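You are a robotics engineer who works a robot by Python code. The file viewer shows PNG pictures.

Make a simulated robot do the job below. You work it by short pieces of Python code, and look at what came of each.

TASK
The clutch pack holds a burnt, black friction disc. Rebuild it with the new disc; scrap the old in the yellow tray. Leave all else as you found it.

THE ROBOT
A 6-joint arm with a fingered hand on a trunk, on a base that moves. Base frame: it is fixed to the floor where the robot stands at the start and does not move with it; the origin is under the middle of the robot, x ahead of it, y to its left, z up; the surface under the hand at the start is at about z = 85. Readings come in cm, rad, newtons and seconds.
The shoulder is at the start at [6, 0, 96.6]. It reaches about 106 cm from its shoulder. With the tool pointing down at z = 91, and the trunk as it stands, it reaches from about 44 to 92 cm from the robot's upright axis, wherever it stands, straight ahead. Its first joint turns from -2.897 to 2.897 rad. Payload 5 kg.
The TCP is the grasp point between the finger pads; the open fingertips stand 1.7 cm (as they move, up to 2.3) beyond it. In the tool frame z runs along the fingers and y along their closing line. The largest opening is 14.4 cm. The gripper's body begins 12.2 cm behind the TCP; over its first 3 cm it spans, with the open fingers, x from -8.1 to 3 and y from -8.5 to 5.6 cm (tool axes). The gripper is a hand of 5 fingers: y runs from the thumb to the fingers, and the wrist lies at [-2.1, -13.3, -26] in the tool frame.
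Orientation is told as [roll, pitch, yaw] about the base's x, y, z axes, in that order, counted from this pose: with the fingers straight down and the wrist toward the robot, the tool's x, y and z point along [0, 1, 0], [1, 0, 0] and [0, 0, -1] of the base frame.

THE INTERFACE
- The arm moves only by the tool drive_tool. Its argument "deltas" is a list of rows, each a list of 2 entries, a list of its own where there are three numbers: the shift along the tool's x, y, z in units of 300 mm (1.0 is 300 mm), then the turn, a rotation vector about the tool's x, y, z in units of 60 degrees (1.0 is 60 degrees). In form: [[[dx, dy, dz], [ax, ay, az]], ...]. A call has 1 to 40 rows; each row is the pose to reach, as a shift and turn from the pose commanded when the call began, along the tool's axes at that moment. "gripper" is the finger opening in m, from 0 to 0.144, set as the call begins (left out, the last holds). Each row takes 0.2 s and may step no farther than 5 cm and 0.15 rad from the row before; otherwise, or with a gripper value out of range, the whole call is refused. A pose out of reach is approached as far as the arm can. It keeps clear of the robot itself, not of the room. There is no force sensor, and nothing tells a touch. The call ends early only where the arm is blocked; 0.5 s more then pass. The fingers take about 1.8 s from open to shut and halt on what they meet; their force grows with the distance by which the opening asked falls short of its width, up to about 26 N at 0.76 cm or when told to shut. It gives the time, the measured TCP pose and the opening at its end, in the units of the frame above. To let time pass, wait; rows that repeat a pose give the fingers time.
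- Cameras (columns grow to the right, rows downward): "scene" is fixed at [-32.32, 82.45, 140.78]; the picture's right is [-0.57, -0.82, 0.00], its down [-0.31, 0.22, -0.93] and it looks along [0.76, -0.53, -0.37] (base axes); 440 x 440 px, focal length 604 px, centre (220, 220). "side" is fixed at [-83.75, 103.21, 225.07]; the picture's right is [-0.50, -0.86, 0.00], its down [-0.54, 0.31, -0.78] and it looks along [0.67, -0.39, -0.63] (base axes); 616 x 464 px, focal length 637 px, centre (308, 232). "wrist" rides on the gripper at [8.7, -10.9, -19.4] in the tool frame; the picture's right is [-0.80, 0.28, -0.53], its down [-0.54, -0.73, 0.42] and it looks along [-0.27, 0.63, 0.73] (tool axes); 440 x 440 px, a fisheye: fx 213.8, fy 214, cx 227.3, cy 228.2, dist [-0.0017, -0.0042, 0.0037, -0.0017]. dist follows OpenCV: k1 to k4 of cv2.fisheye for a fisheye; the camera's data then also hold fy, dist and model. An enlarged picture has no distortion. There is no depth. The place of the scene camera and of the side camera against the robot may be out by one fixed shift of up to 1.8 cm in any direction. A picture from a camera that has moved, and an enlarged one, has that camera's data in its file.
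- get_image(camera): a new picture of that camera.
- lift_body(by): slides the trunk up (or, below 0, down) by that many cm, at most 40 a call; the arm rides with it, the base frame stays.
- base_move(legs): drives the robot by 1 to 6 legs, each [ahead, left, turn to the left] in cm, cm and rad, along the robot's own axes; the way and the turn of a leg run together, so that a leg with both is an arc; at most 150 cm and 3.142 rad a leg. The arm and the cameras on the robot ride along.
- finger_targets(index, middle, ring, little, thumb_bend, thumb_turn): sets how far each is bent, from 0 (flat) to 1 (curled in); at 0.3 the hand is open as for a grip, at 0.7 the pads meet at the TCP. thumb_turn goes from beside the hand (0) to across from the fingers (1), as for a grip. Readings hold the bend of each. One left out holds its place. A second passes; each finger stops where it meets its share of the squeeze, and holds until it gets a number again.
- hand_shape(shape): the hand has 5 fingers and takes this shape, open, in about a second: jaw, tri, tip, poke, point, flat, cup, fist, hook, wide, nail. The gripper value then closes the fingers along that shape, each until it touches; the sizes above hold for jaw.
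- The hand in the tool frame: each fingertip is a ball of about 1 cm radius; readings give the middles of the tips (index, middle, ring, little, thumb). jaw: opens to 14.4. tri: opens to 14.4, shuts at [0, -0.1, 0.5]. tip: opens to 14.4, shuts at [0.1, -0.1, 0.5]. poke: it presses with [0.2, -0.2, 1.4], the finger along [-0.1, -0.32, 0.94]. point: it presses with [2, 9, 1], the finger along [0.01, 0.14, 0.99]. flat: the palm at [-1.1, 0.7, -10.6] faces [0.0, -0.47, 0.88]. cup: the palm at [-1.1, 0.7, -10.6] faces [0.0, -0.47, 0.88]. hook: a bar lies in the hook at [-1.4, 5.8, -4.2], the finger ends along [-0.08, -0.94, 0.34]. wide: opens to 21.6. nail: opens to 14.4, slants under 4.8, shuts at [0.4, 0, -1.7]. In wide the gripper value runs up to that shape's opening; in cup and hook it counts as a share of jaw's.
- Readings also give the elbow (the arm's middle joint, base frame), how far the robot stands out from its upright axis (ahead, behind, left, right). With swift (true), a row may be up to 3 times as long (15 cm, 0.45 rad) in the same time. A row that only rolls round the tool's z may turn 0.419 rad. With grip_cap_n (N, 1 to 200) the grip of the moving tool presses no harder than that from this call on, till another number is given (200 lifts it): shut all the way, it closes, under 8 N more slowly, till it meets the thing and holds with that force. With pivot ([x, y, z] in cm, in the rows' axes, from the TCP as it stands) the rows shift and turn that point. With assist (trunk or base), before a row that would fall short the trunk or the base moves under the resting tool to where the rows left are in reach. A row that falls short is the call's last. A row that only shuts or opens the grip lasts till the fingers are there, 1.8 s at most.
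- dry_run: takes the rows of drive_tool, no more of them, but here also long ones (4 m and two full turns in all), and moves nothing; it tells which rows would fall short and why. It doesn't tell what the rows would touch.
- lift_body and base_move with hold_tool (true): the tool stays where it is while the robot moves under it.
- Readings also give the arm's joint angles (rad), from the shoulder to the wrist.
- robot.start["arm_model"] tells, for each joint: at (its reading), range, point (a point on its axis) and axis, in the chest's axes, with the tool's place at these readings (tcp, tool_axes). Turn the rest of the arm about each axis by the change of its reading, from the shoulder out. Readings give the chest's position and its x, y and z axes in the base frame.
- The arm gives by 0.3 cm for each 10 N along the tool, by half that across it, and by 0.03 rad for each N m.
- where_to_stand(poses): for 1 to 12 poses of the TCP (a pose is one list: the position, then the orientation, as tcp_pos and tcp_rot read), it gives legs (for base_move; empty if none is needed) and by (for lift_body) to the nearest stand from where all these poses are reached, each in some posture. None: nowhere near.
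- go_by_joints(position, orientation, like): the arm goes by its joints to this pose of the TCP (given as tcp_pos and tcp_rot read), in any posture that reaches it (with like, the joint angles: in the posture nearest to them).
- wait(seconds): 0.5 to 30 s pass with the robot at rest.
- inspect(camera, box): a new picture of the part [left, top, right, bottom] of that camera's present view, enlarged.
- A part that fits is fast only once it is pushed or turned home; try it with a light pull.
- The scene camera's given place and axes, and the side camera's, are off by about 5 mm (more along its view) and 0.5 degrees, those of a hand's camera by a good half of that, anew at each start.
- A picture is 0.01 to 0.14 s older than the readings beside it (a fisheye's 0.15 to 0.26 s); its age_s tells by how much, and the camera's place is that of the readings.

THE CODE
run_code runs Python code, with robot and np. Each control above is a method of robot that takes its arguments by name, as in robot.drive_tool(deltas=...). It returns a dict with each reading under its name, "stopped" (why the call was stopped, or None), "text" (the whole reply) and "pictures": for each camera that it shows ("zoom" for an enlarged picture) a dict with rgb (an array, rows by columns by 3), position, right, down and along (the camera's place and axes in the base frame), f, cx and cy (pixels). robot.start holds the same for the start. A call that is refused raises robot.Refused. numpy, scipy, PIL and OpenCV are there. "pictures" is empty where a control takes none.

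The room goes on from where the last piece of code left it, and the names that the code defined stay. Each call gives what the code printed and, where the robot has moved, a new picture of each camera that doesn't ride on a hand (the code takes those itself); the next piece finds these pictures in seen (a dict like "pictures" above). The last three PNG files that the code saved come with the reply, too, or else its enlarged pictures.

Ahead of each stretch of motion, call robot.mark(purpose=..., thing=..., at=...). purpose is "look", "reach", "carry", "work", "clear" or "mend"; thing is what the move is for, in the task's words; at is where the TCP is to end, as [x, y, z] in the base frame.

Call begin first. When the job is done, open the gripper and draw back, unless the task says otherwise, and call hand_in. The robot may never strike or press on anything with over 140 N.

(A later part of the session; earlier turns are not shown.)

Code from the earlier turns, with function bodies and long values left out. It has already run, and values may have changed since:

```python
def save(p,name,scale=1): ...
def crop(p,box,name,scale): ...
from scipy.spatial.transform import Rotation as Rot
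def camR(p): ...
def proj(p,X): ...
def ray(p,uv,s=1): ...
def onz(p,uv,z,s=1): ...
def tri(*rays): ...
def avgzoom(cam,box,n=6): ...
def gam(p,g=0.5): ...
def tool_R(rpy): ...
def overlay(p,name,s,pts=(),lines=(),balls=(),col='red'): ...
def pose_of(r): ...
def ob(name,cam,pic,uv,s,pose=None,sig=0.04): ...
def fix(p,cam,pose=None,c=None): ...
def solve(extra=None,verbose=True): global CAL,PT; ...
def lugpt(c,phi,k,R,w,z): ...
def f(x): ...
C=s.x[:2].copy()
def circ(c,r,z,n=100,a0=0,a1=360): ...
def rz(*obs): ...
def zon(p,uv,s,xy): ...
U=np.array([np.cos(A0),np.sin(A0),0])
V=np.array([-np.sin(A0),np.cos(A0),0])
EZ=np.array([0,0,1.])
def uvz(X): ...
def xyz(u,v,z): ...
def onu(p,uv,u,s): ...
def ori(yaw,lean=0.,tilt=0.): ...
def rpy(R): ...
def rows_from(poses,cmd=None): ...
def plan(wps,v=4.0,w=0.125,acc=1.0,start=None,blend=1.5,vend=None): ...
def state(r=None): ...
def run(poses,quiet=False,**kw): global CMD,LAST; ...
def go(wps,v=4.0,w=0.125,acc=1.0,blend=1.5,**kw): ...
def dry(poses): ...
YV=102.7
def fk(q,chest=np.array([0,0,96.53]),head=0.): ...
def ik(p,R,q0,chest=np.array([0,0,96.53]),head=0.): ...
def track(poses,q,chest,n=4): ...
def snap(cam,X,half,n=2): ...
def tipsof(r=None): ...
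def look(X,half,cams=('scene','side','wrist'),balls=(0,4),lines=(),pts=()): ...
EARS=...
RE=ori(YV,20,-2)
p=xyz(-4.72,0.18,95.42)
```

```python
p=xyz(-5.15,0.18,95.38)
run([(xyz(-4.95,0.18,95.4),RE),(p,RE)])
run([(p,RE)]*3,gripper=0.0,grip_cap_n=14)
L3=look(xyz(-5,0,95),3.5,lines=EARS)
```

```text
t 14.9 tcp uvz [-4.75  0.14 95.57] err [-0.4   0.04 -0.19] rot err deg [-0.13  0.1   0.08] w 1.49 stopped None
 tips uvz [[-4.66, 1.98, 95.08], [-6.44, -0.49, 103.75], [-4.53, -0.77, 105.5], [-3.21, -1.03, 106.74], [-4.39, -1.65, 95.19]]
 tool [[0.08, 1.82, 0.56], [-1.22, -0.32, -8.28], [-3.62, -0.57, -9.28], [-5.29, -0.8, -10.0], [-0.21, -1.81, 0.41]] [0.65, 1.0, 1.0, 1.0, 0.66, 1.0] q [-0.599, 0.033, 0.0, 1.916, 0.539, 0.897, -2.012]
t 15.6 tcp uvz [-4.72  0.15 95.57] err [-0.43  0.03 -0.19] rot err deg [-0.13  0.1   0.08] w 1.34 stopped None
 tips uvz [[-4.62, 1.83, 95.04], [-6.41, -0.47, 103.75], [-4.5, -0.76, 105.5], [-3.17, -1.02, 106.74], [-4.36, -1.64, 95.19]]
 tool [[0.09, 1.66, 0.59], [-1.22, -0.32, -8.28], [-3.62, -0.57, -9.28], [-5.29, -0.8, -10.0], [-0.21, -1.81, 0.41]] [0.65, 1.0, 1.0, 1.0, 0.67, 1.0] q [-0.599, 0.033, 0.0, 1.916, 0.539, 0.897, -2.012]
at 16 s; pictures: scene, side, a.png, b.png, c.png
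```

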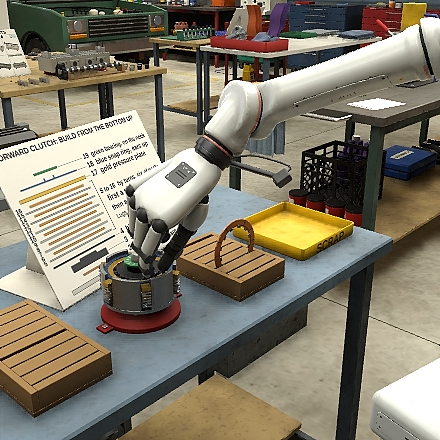

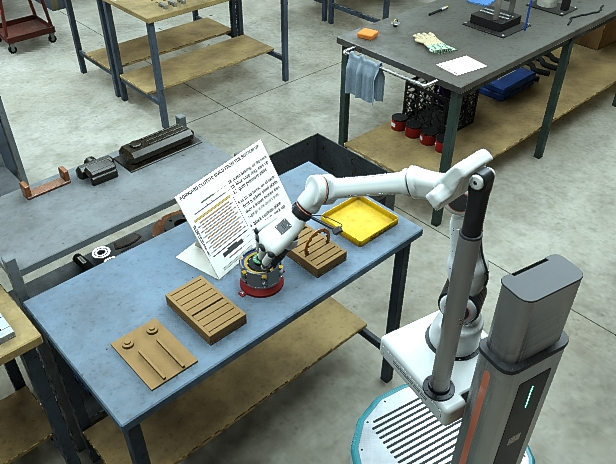

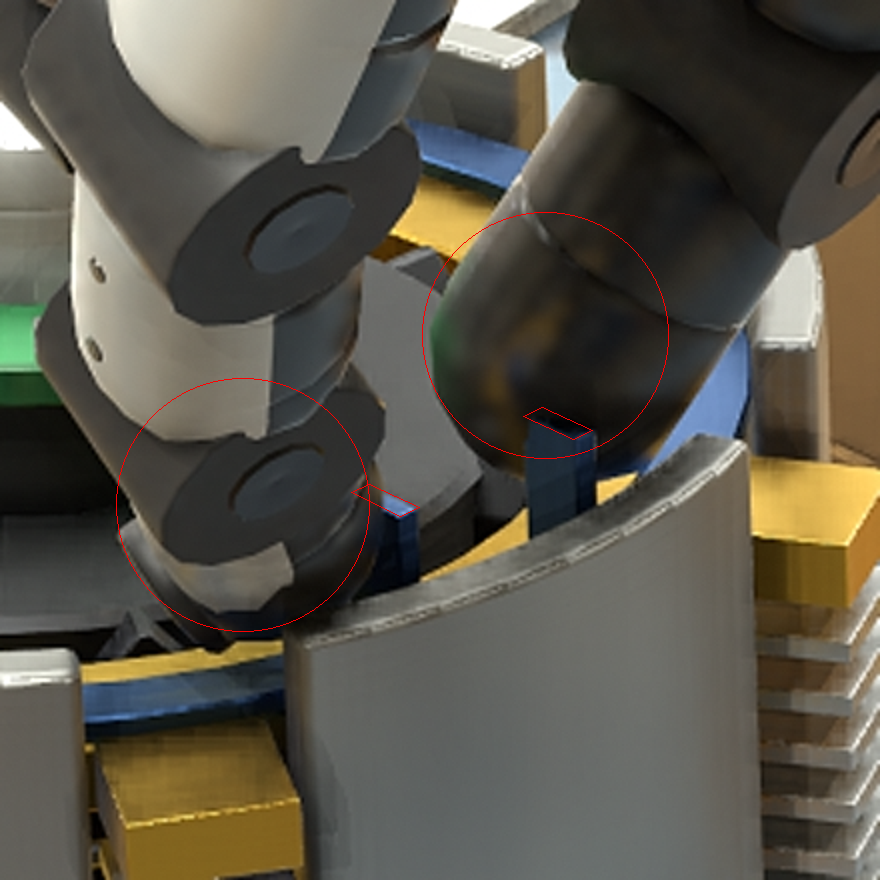

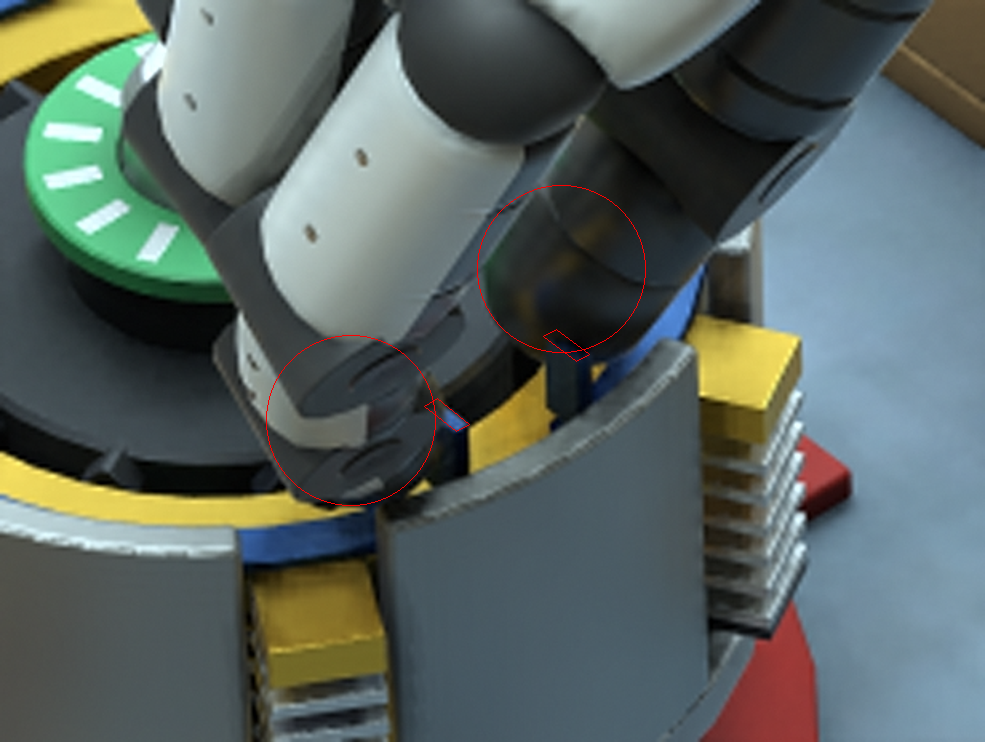

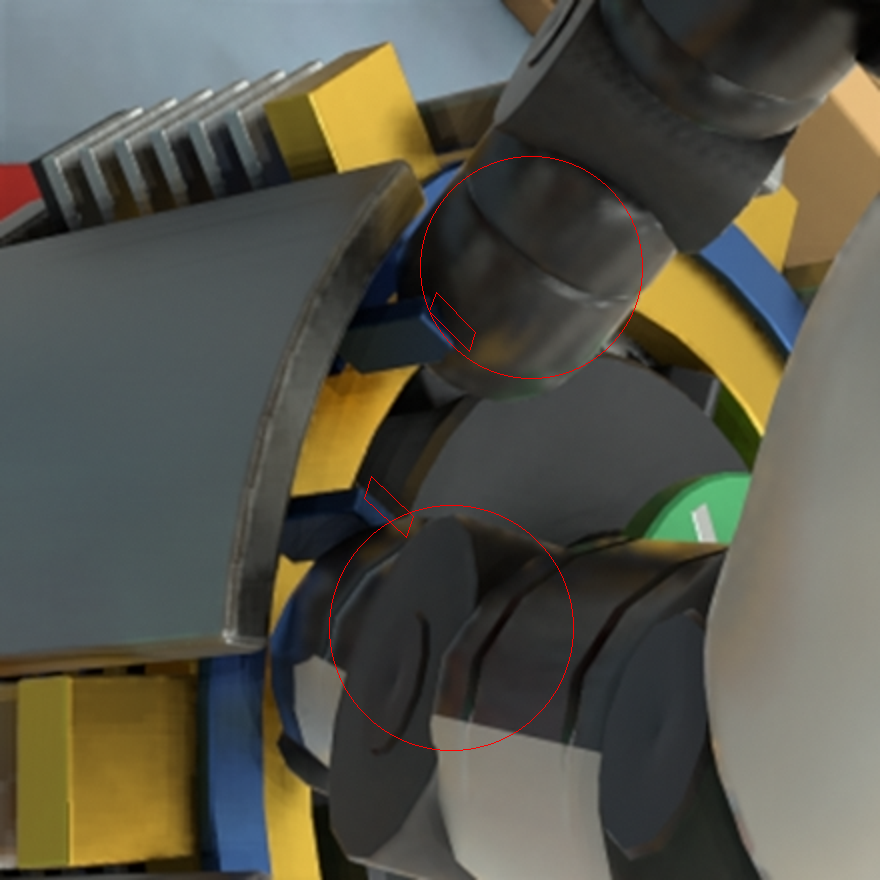

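```python
run([(xyz(-4.9,0.18,95.45),RE),(xyz(-4.72,0.18,95.55),RE),(xyz(-4.7,0.18,95.75),RE),(xyz(-4.7,0.18,95.95),RE),(xyz(-4.7,0.18,96.05),RE)])
L3=look(xyz(-1.5,0,94.5),7,lines=EARS+[circ(C,5.2,93.77)],balls=())
```

```text
t 17.1 tcp uvz [-4.8   0.24 96.21] err [ 0.1  -0.06 -0.16] rot err deg [-0.35 -0.19  0.02] w 0.54 stopped None
 tips uvz [[-4.71, 1.5, 95.74], [-5.9, -0.64, 103.02], [-4.1, -1.06, 104.87], [-2.95, -1.32, 106.28], [-4.64, -0.59, 95.98]]
 tool [[0.08, 1.24, 0.52], [-1.27, -0.6, -6.81], [-3.59, -0.97, -7.96], [-5.15, -1.19, -8.9], [-0.07, -0.84, 0.24]] [0.68, 0.93, 0.96, 0.97, 0.72, 1.0] q [-0.597, 0.033, 0.0, 1.897, 0.524, 0.92, -2.0]
at 17 s; pictures: scene, side, a.png, b.png, c.png
```

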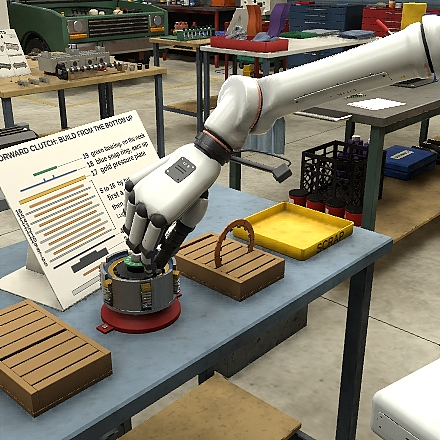

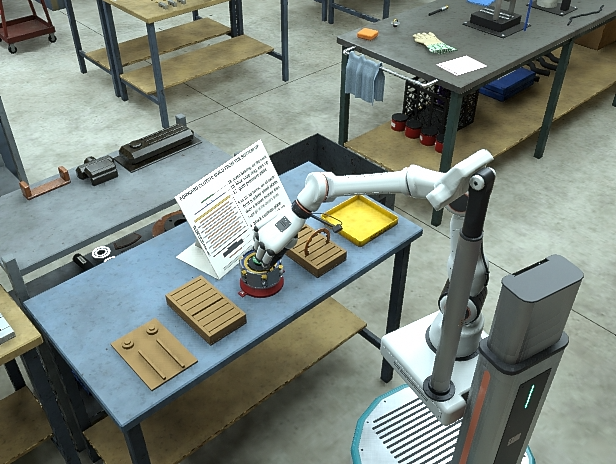

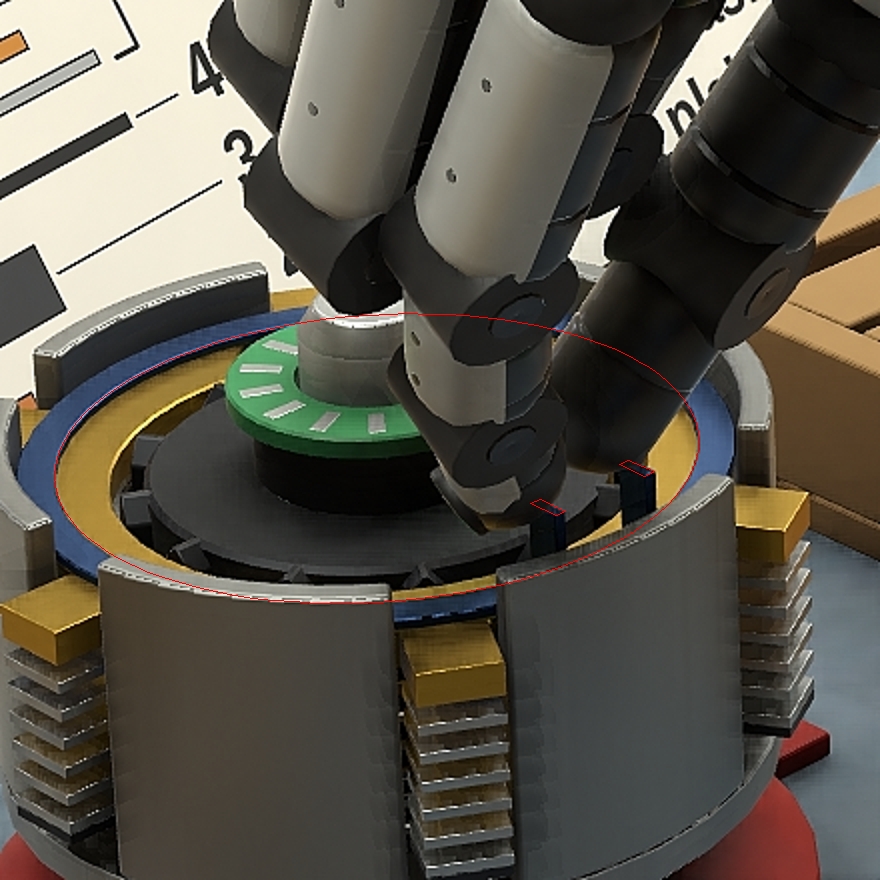

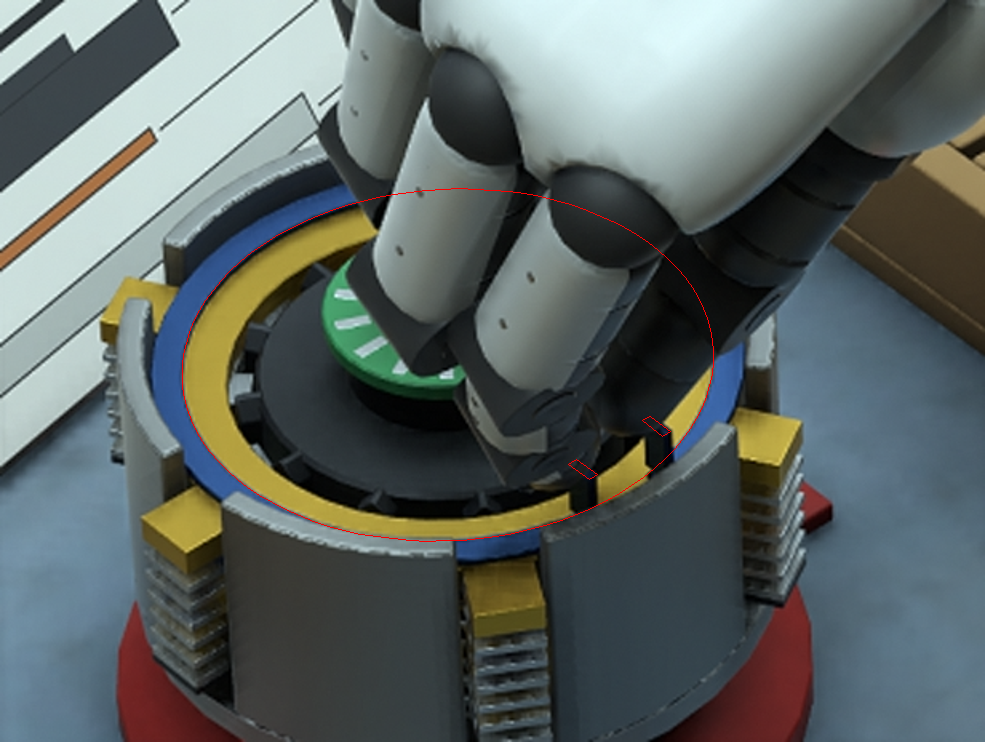

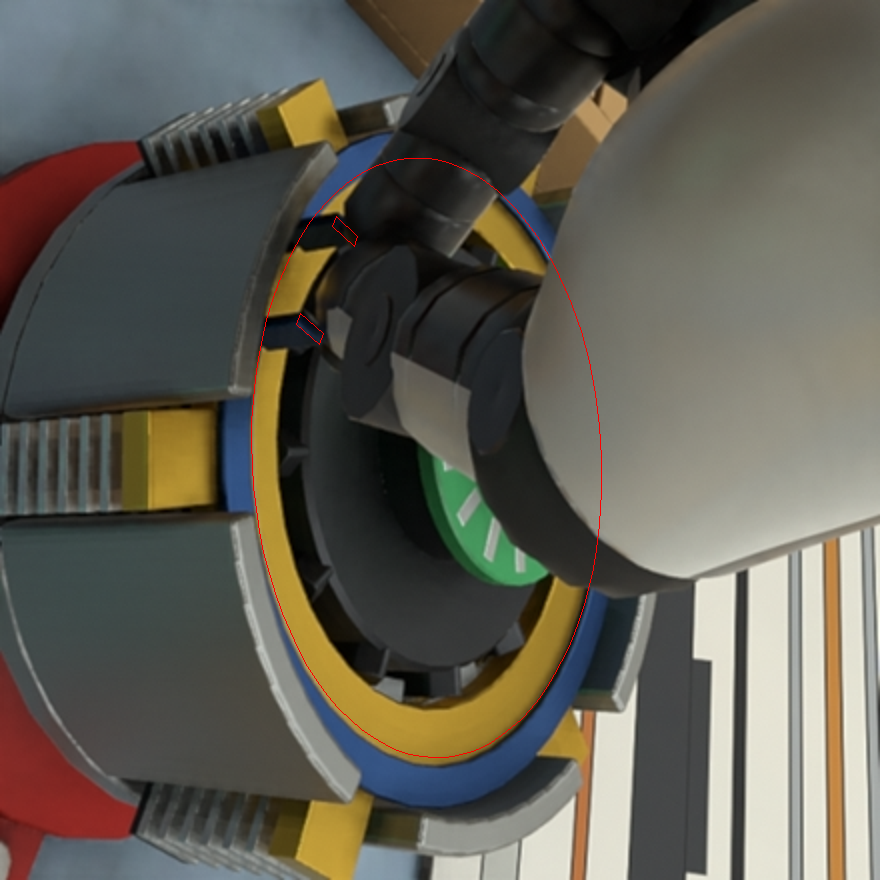

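```python
robot.mark(purpose='mend',thing='blue snap ring: regrip its ears on the flanks',at=list(xyz(-5.05,0.22,95.3)))
run([(xyz(-4.75,0.2,96.3),RE)]*2,gripper=0.026,quiet=True)
go([(xyz(-5.05,0.22,95.3),RE,0.5)],acc=0.4)
L3=look(xyz(-5,0,95),3.5,lines=EARS)
```

```text
t 19.0 tcp uvz [-5.22  0.19 95.63] err [ 0.17  0.03 -0.33] rot err deg [0.16 0.1  0.03] w 2.8 stopped None
 tips uvz [[-5.05, 2.65, 95.11], [-6.35, -0.59, 102.37], [-4.45, -1.13, 104.27], [-3.35, -1.27, 105.68], [-5.01, -2.23, 95.26]]
 tool [[0.01, 2.44, 0.63], [-1.25, -0.57, -6.74], [-3.69, -1.07, -7.89], [-5.21, -1.19, -8.84], [-0.07, -2.44, 0.34]] [0.62, 0.93, 0.95, 0.96, 0.62, 1.0] q [-0.604, 0.03, 0.0, 1.915, 0.529, 0.901, -1.998]
at 19 s; pictures: scene, side, a.png, b.png, c.png
```

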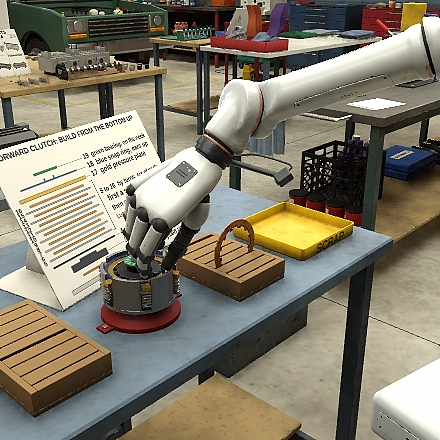

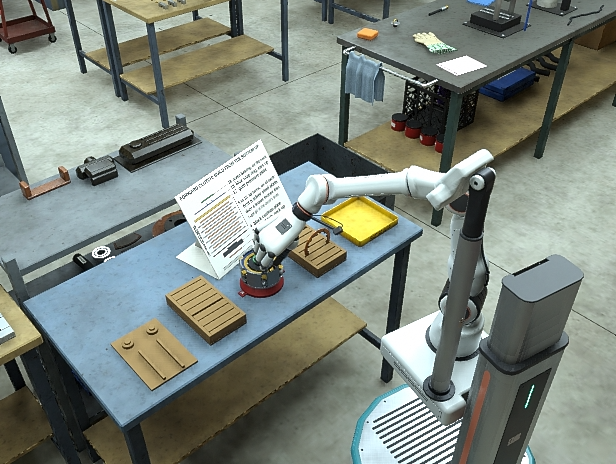

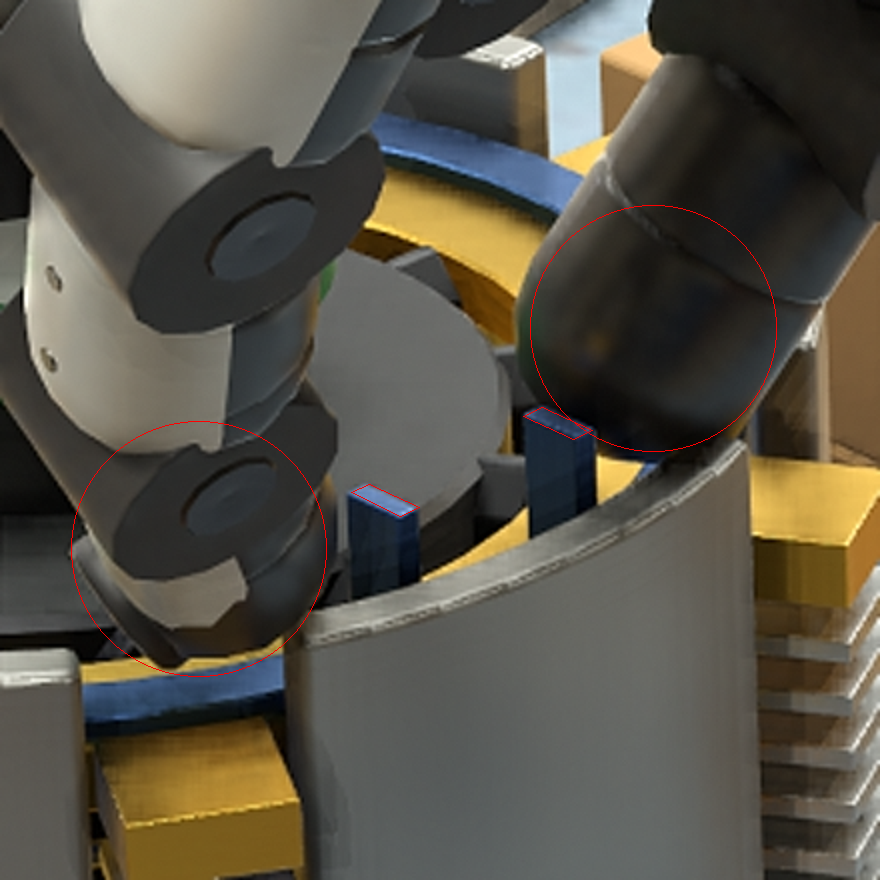

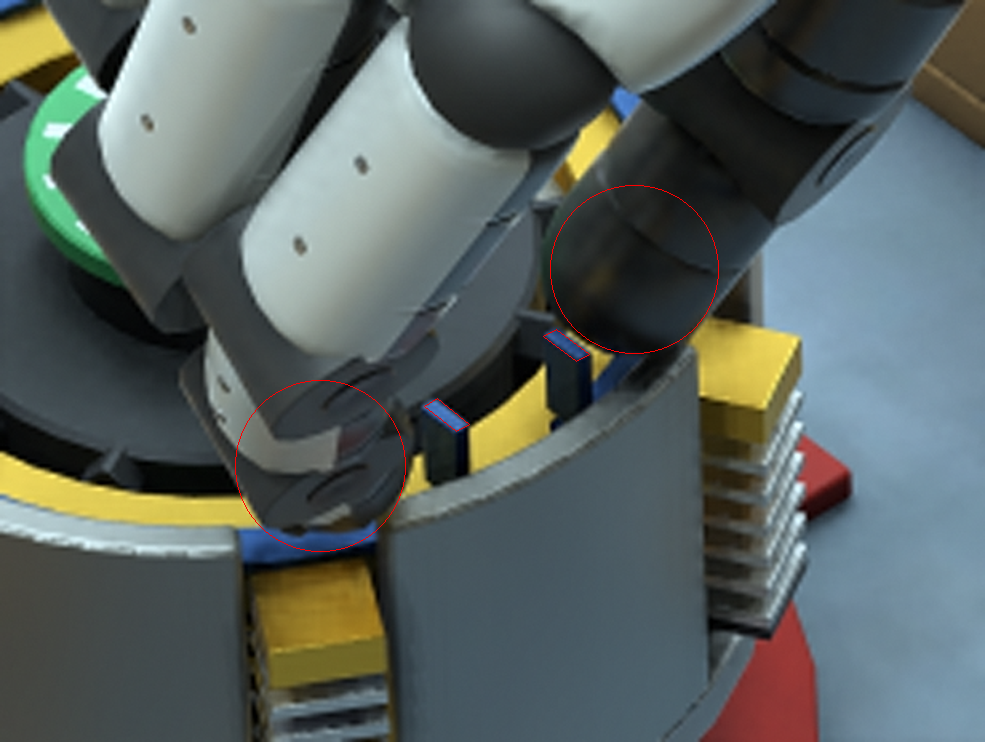

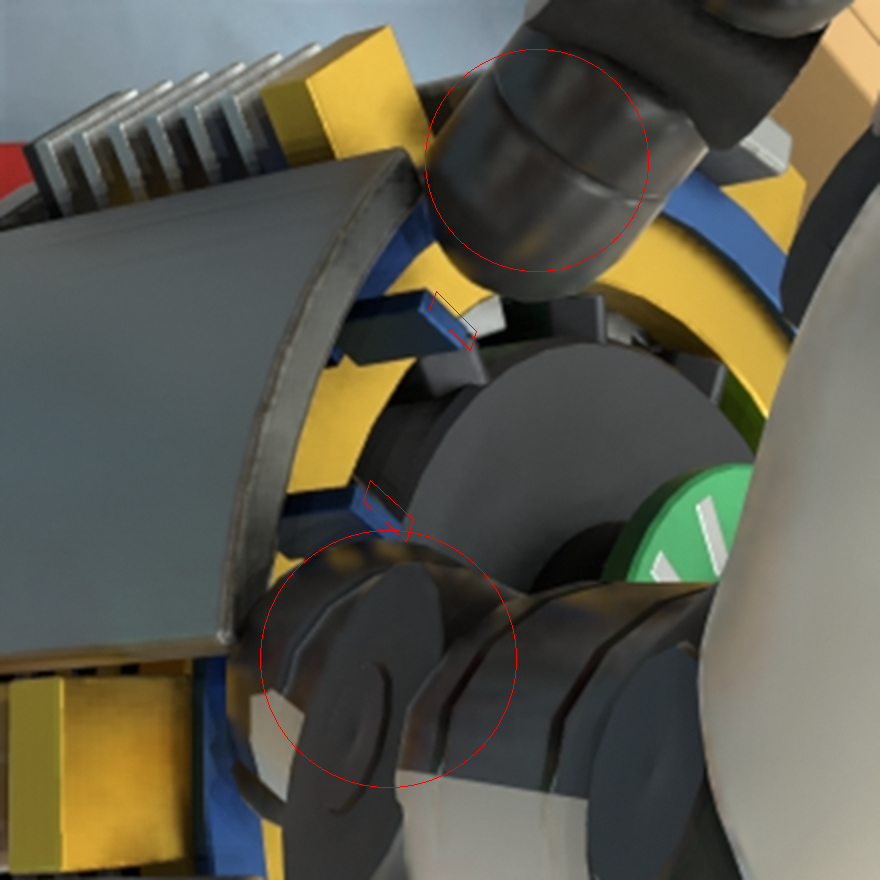

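```python
robot.mark(purpose='work',thing='blue snap ring: squeeze its ears',at=list(xyz(-5.1,0.15,95.25)))
p=xyz(-5.1,0.15,95.25)
run([(p,RE)]*3,gripper=0.0,grip_cap_n=7)
L3a=snap('scene',xyz(-5,0,95),3.5)
run([(p,RE)]*2,gripper=0.0,grip_cap_n=16)
run([(p,RE)]*3,gripper=0.0,grip_cap_n=200)
L3=look(xyz(-5,0,95),3.5,lines=EARS,balls=())
```

```text
t 20.3 tcp uvz [-5.18  0.2  95.65] err [ 0.08 -0.05 -0.4 ] rot err deg [ 0.1   0.22 -0.03] w 1.44 stopped None
 tips uvz [[-5.12, 1.89, 95.12], [-6.59, -0.65, 102.81], [-4.65, -1.05, 104.59], [-3.56, -1.2, 105.97], [-4.89, -1.86, 95.06]]
 tool [[0.12, 1.68, 0.58], [-1.15, -0.6, -7.23], [-3.58, -0.97, -8.25], [-5.08, -1.1, -9.17], [-0.06, -2.08, 0.58]] [0.66, 0.95, 0.97, 0.98, 0.66, 1.0] q [-0.604, 0.03, 0.0, 1.915, 0.529, 0.901, -1.998]
t 21.2 tcp uvz [-5.1   0.17 95.75] err [ 0.   -0.02 -0.5 ] rot err deg [-0.19  0.15  0.03] w 1.42 stopped None
 tips uvz [[-5.03, 1.8, 95.16], [-6.82, -0.59, 103.92], [-4.92, -1.01, 105.52], [-3.68, -1.07, 106.91], [-4.82, -1.78, 95.29]]
 tool [[0.13, 1.61, 0.64], [-1.2, -0.44, -8.29], [-3.54, -0.83, -9.15], [-5.18, -0.85, -10.03], [-0.11, -1.97, 0.45]] [0.66, 1.0, 1.0, 1.0, 0.66, 1.0] q [-0.602, 0.03, 0.0, 1.916, 0.536, 0.901, -2.005]
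t 22.3 tcp uvz [-4.7   0.46 96.48] err [-0.4  -0.31 -1.23] rot err deg [-1.22  0.43  0.39] w 0.95 stopped None
 tips uvz [[-5.87, 0.77, 95.79], [-6.43, -0.29, 104.65], [-4.68, -0.77, 106.35], [-3.34, -0.99, 107.63], [-4.62, 0.72, 96.81]]
 tool [[1.34, 0.28, 0.25], [-1.24, -0.29, -8.29], [-3.48, -0.69, -9.29], [-5.18, -0.85, -10.03], [-0.19, 0.28, -0.27]] [0.72, 1.0, 1.0, 1.0, 0.73, 1.0] q [-0.6, 0.026, 0.0, 1.908, 0.552, 0.899, -2.005]
at 28 s; pictures: scene, side, a.png, b.png, c.png
```

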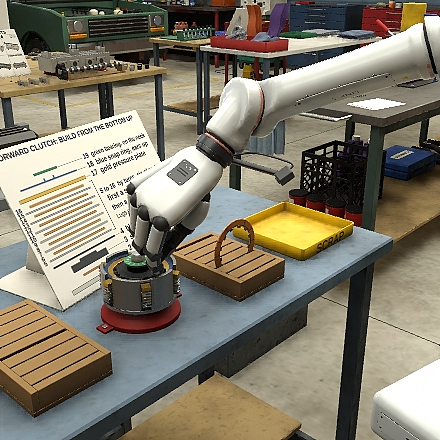

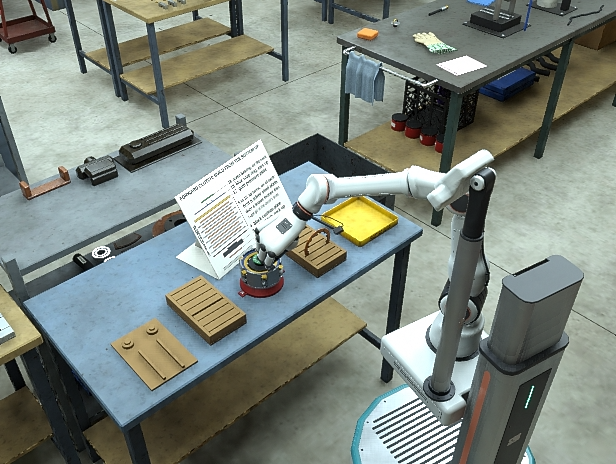

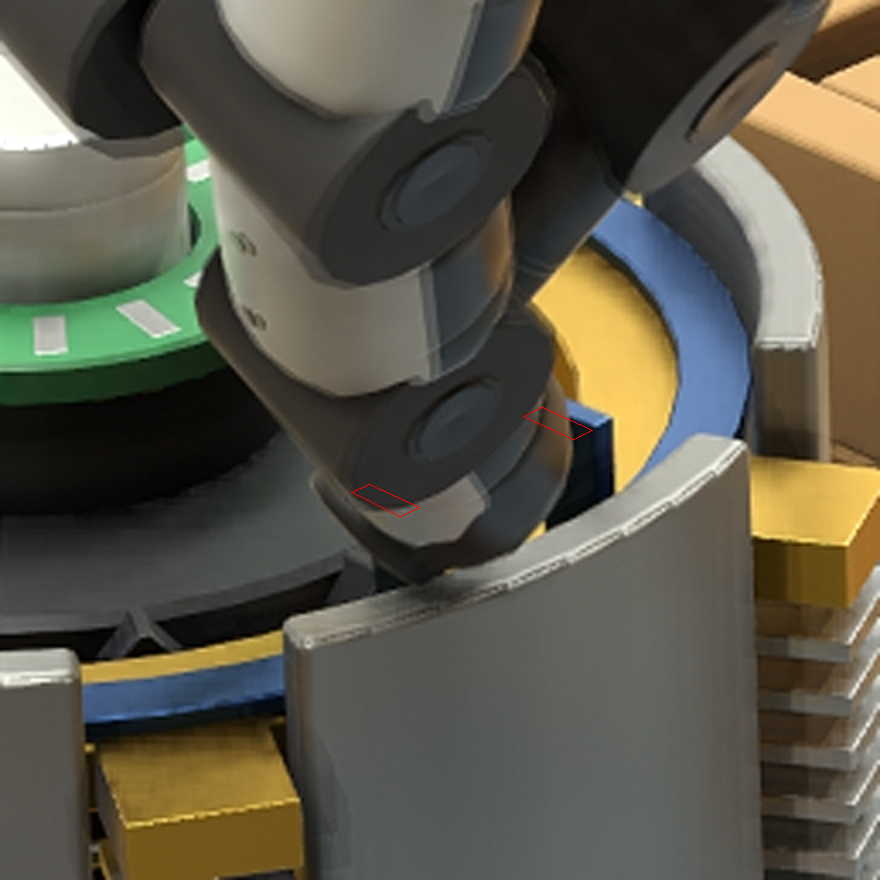

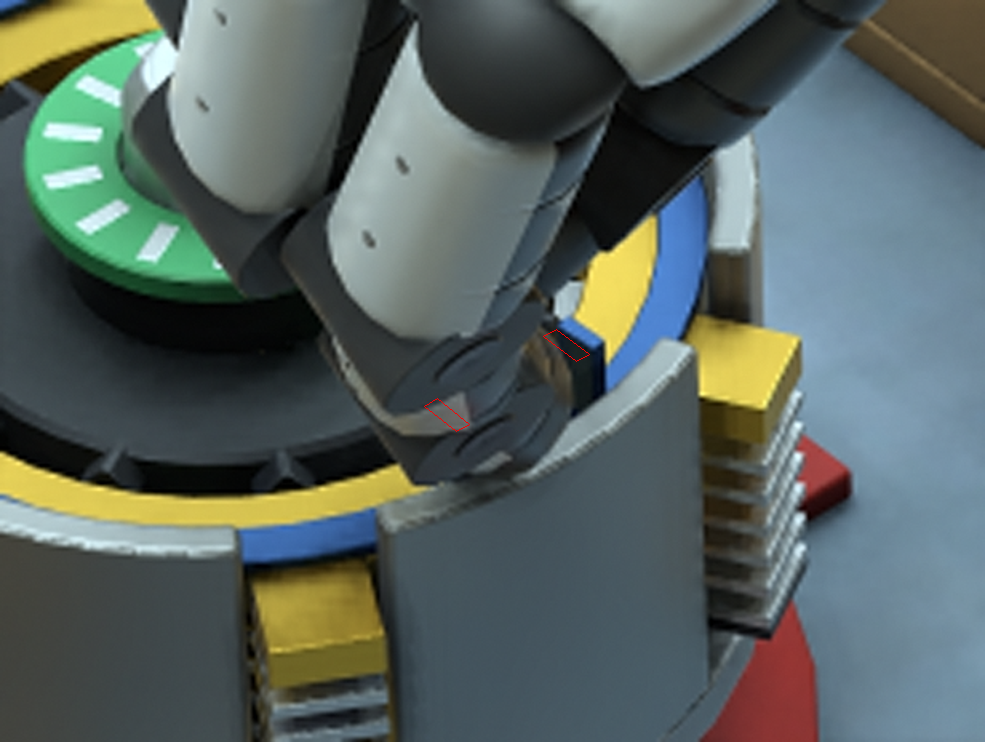

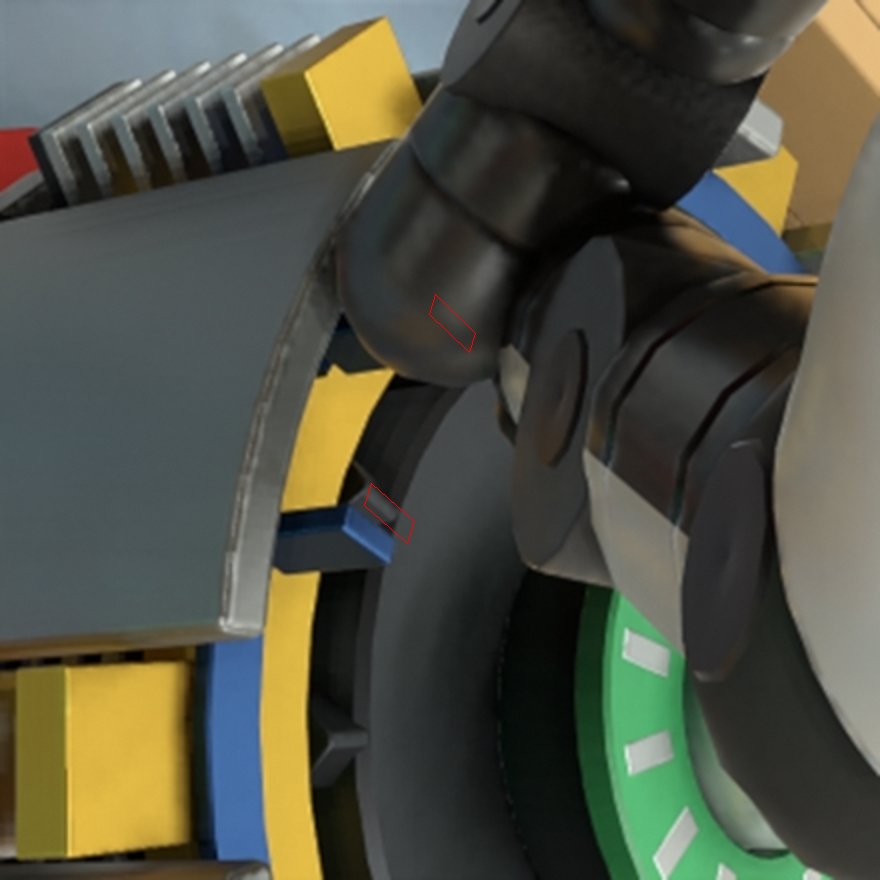

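```python
robot.mark(purpose='mend',thing='blue snap ring: ease off after the slip',at=list(xyz(-5.0,0.1,97.3)))
run([(xyz(-5.0,0.15,96.2),RE),(xyz(-5.0,0.1,97.0),RE),(xyz(-5.0,0.1,97.3),RE)],gripper=0.028,grip_cap_n=7)
L3=look(xyz(-5,0,95),3.5,cams=('scene','wrist'),lines=EARS,balls=())
overlay(L3a,'c.png',2,lines=EARS)
```

```text
t 30.4 tcp uvz [-5.08  0.07 97.48] err [ 0.08  0.03 -0.18] rot err deg [-0.13 -0.07  0.02] w 2.62 stopped None
 tips uvz [[-5.04, 2.36, 96.93], [-6.24, -0.72, 104.1], [-4.34, -1.26, 106.07], [-3.23, -1.47, 107.42], [-4.98, -2.45, 97.05]]
 tool [[0.15, 2.27, 0.62], [-1.17, -0.54, -6.64], [-3.63, -1.04, -7.87], [-5.13, -1.22, -8.77], [0.05, -2.54, 0.35]] [0.62, 0.93, 0.95, 0.96, 0.63, 1.0] q [-0.597, 0.017, 0.0, 1.883, 0.494, 0.944, -1.977]
at 30 s; pictures: scene, side, a.png, b.png, c.png
```

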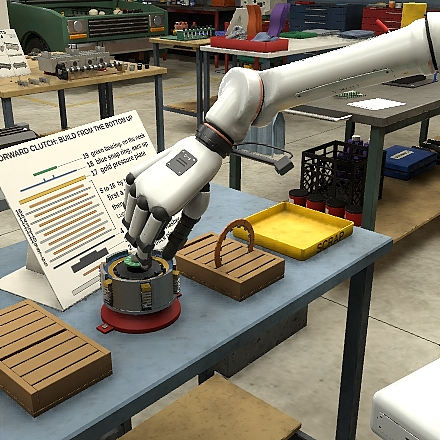

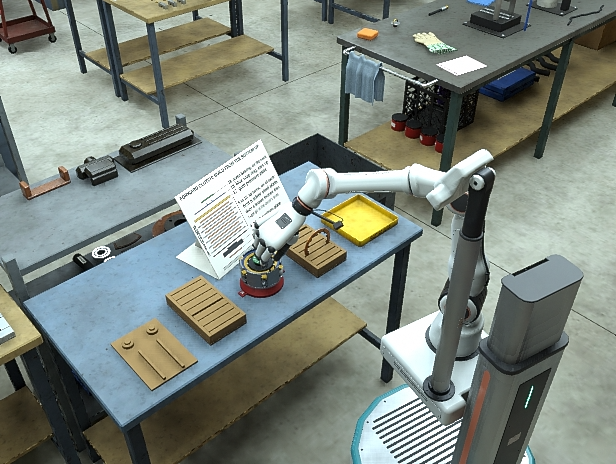

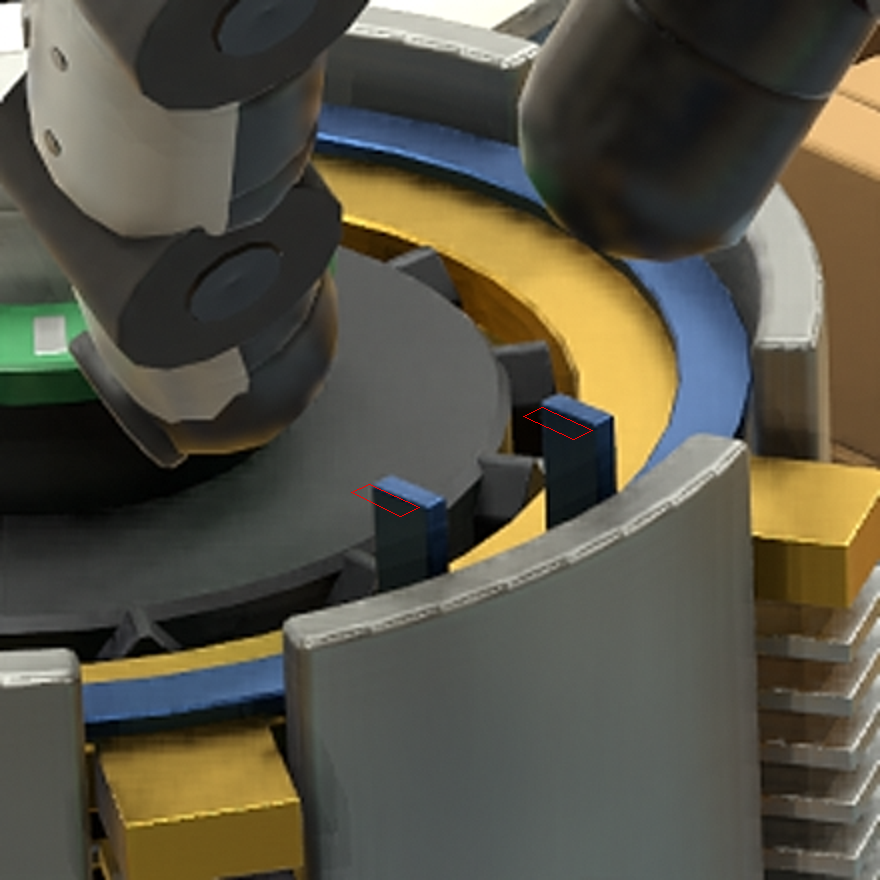

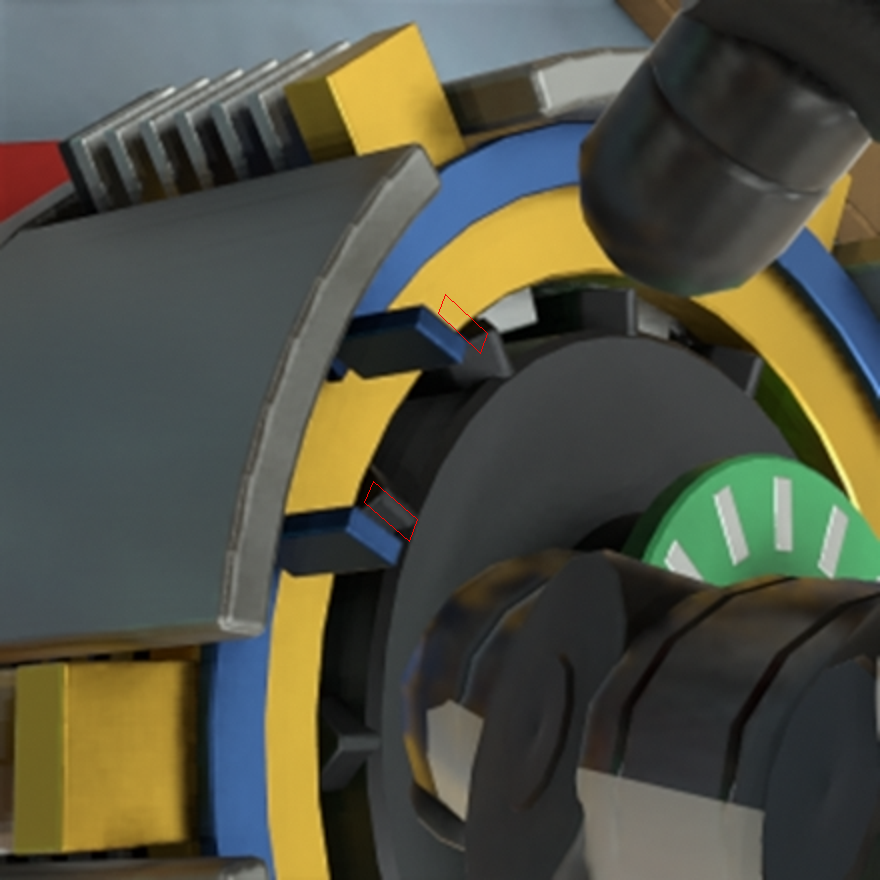

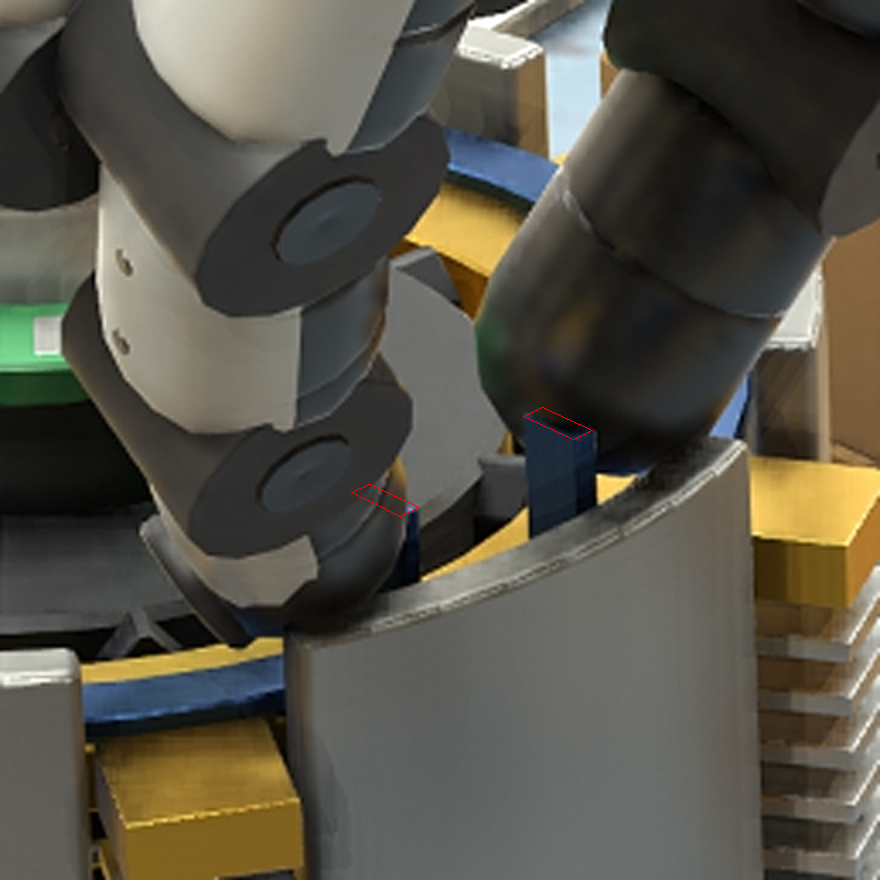

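```python
robot.mark(purpose='mend',thing='blue snap ring: pinch its ears with moderate force',at=list(xyz(-4.9,-0.1,95.35)))
def ears(dphi=0.,dz=0.,c=(0,0)):
    Rz=Rot.from_euler('z',dphi,degrees=True).as_matrix(); o=np.r_[C,0]
    return [(E-o)@Rz.T+o+dz*EZ+c[0]*U+c[1]*V for E in EARS]
p=xyz(-4.9,-0.1,95.35)
go([(p,RE,0.8)],acc=0.5,gripper=0.026,quiet=True)
run([(p,RE)]*3,gripper=0.0,grip_cap_n=7)
L4=look(xyz(-5,0,95),3.5,lines=ears(2.6),balls=())
```

```text
t 32.6 tcp uvz [-4.81 -0.12 95.76] err [-0.09  0.02 -0.41] rot err deg [0.22 0.1  0.03] w 1.47 stopped None
 tips uvz [[-4.65, 1.73, 95.17], [-6.13, -0.87, 102.68], [-4.23, -1.36, 104.55], [-3.07, -1.49, 105.95], [-4.5, -1.98, 95.31]]
 tool [[0.05, 1.83, 0.67], [-1.14, -0.53, -6.97], [-3.56, -0.99, -8.09], [-5.13, -1.09, -9.01], [-0.13, -1.87, 0.47]] [0.65, 0.94, 0.96, 0.97, 0.67, 1.0] q [-0.595, 0.031, 0.0, 1.911, 0.525, 0.908, -2.005]
at 33 s; pictures: scene, side, a.png, b.png, c.png
```

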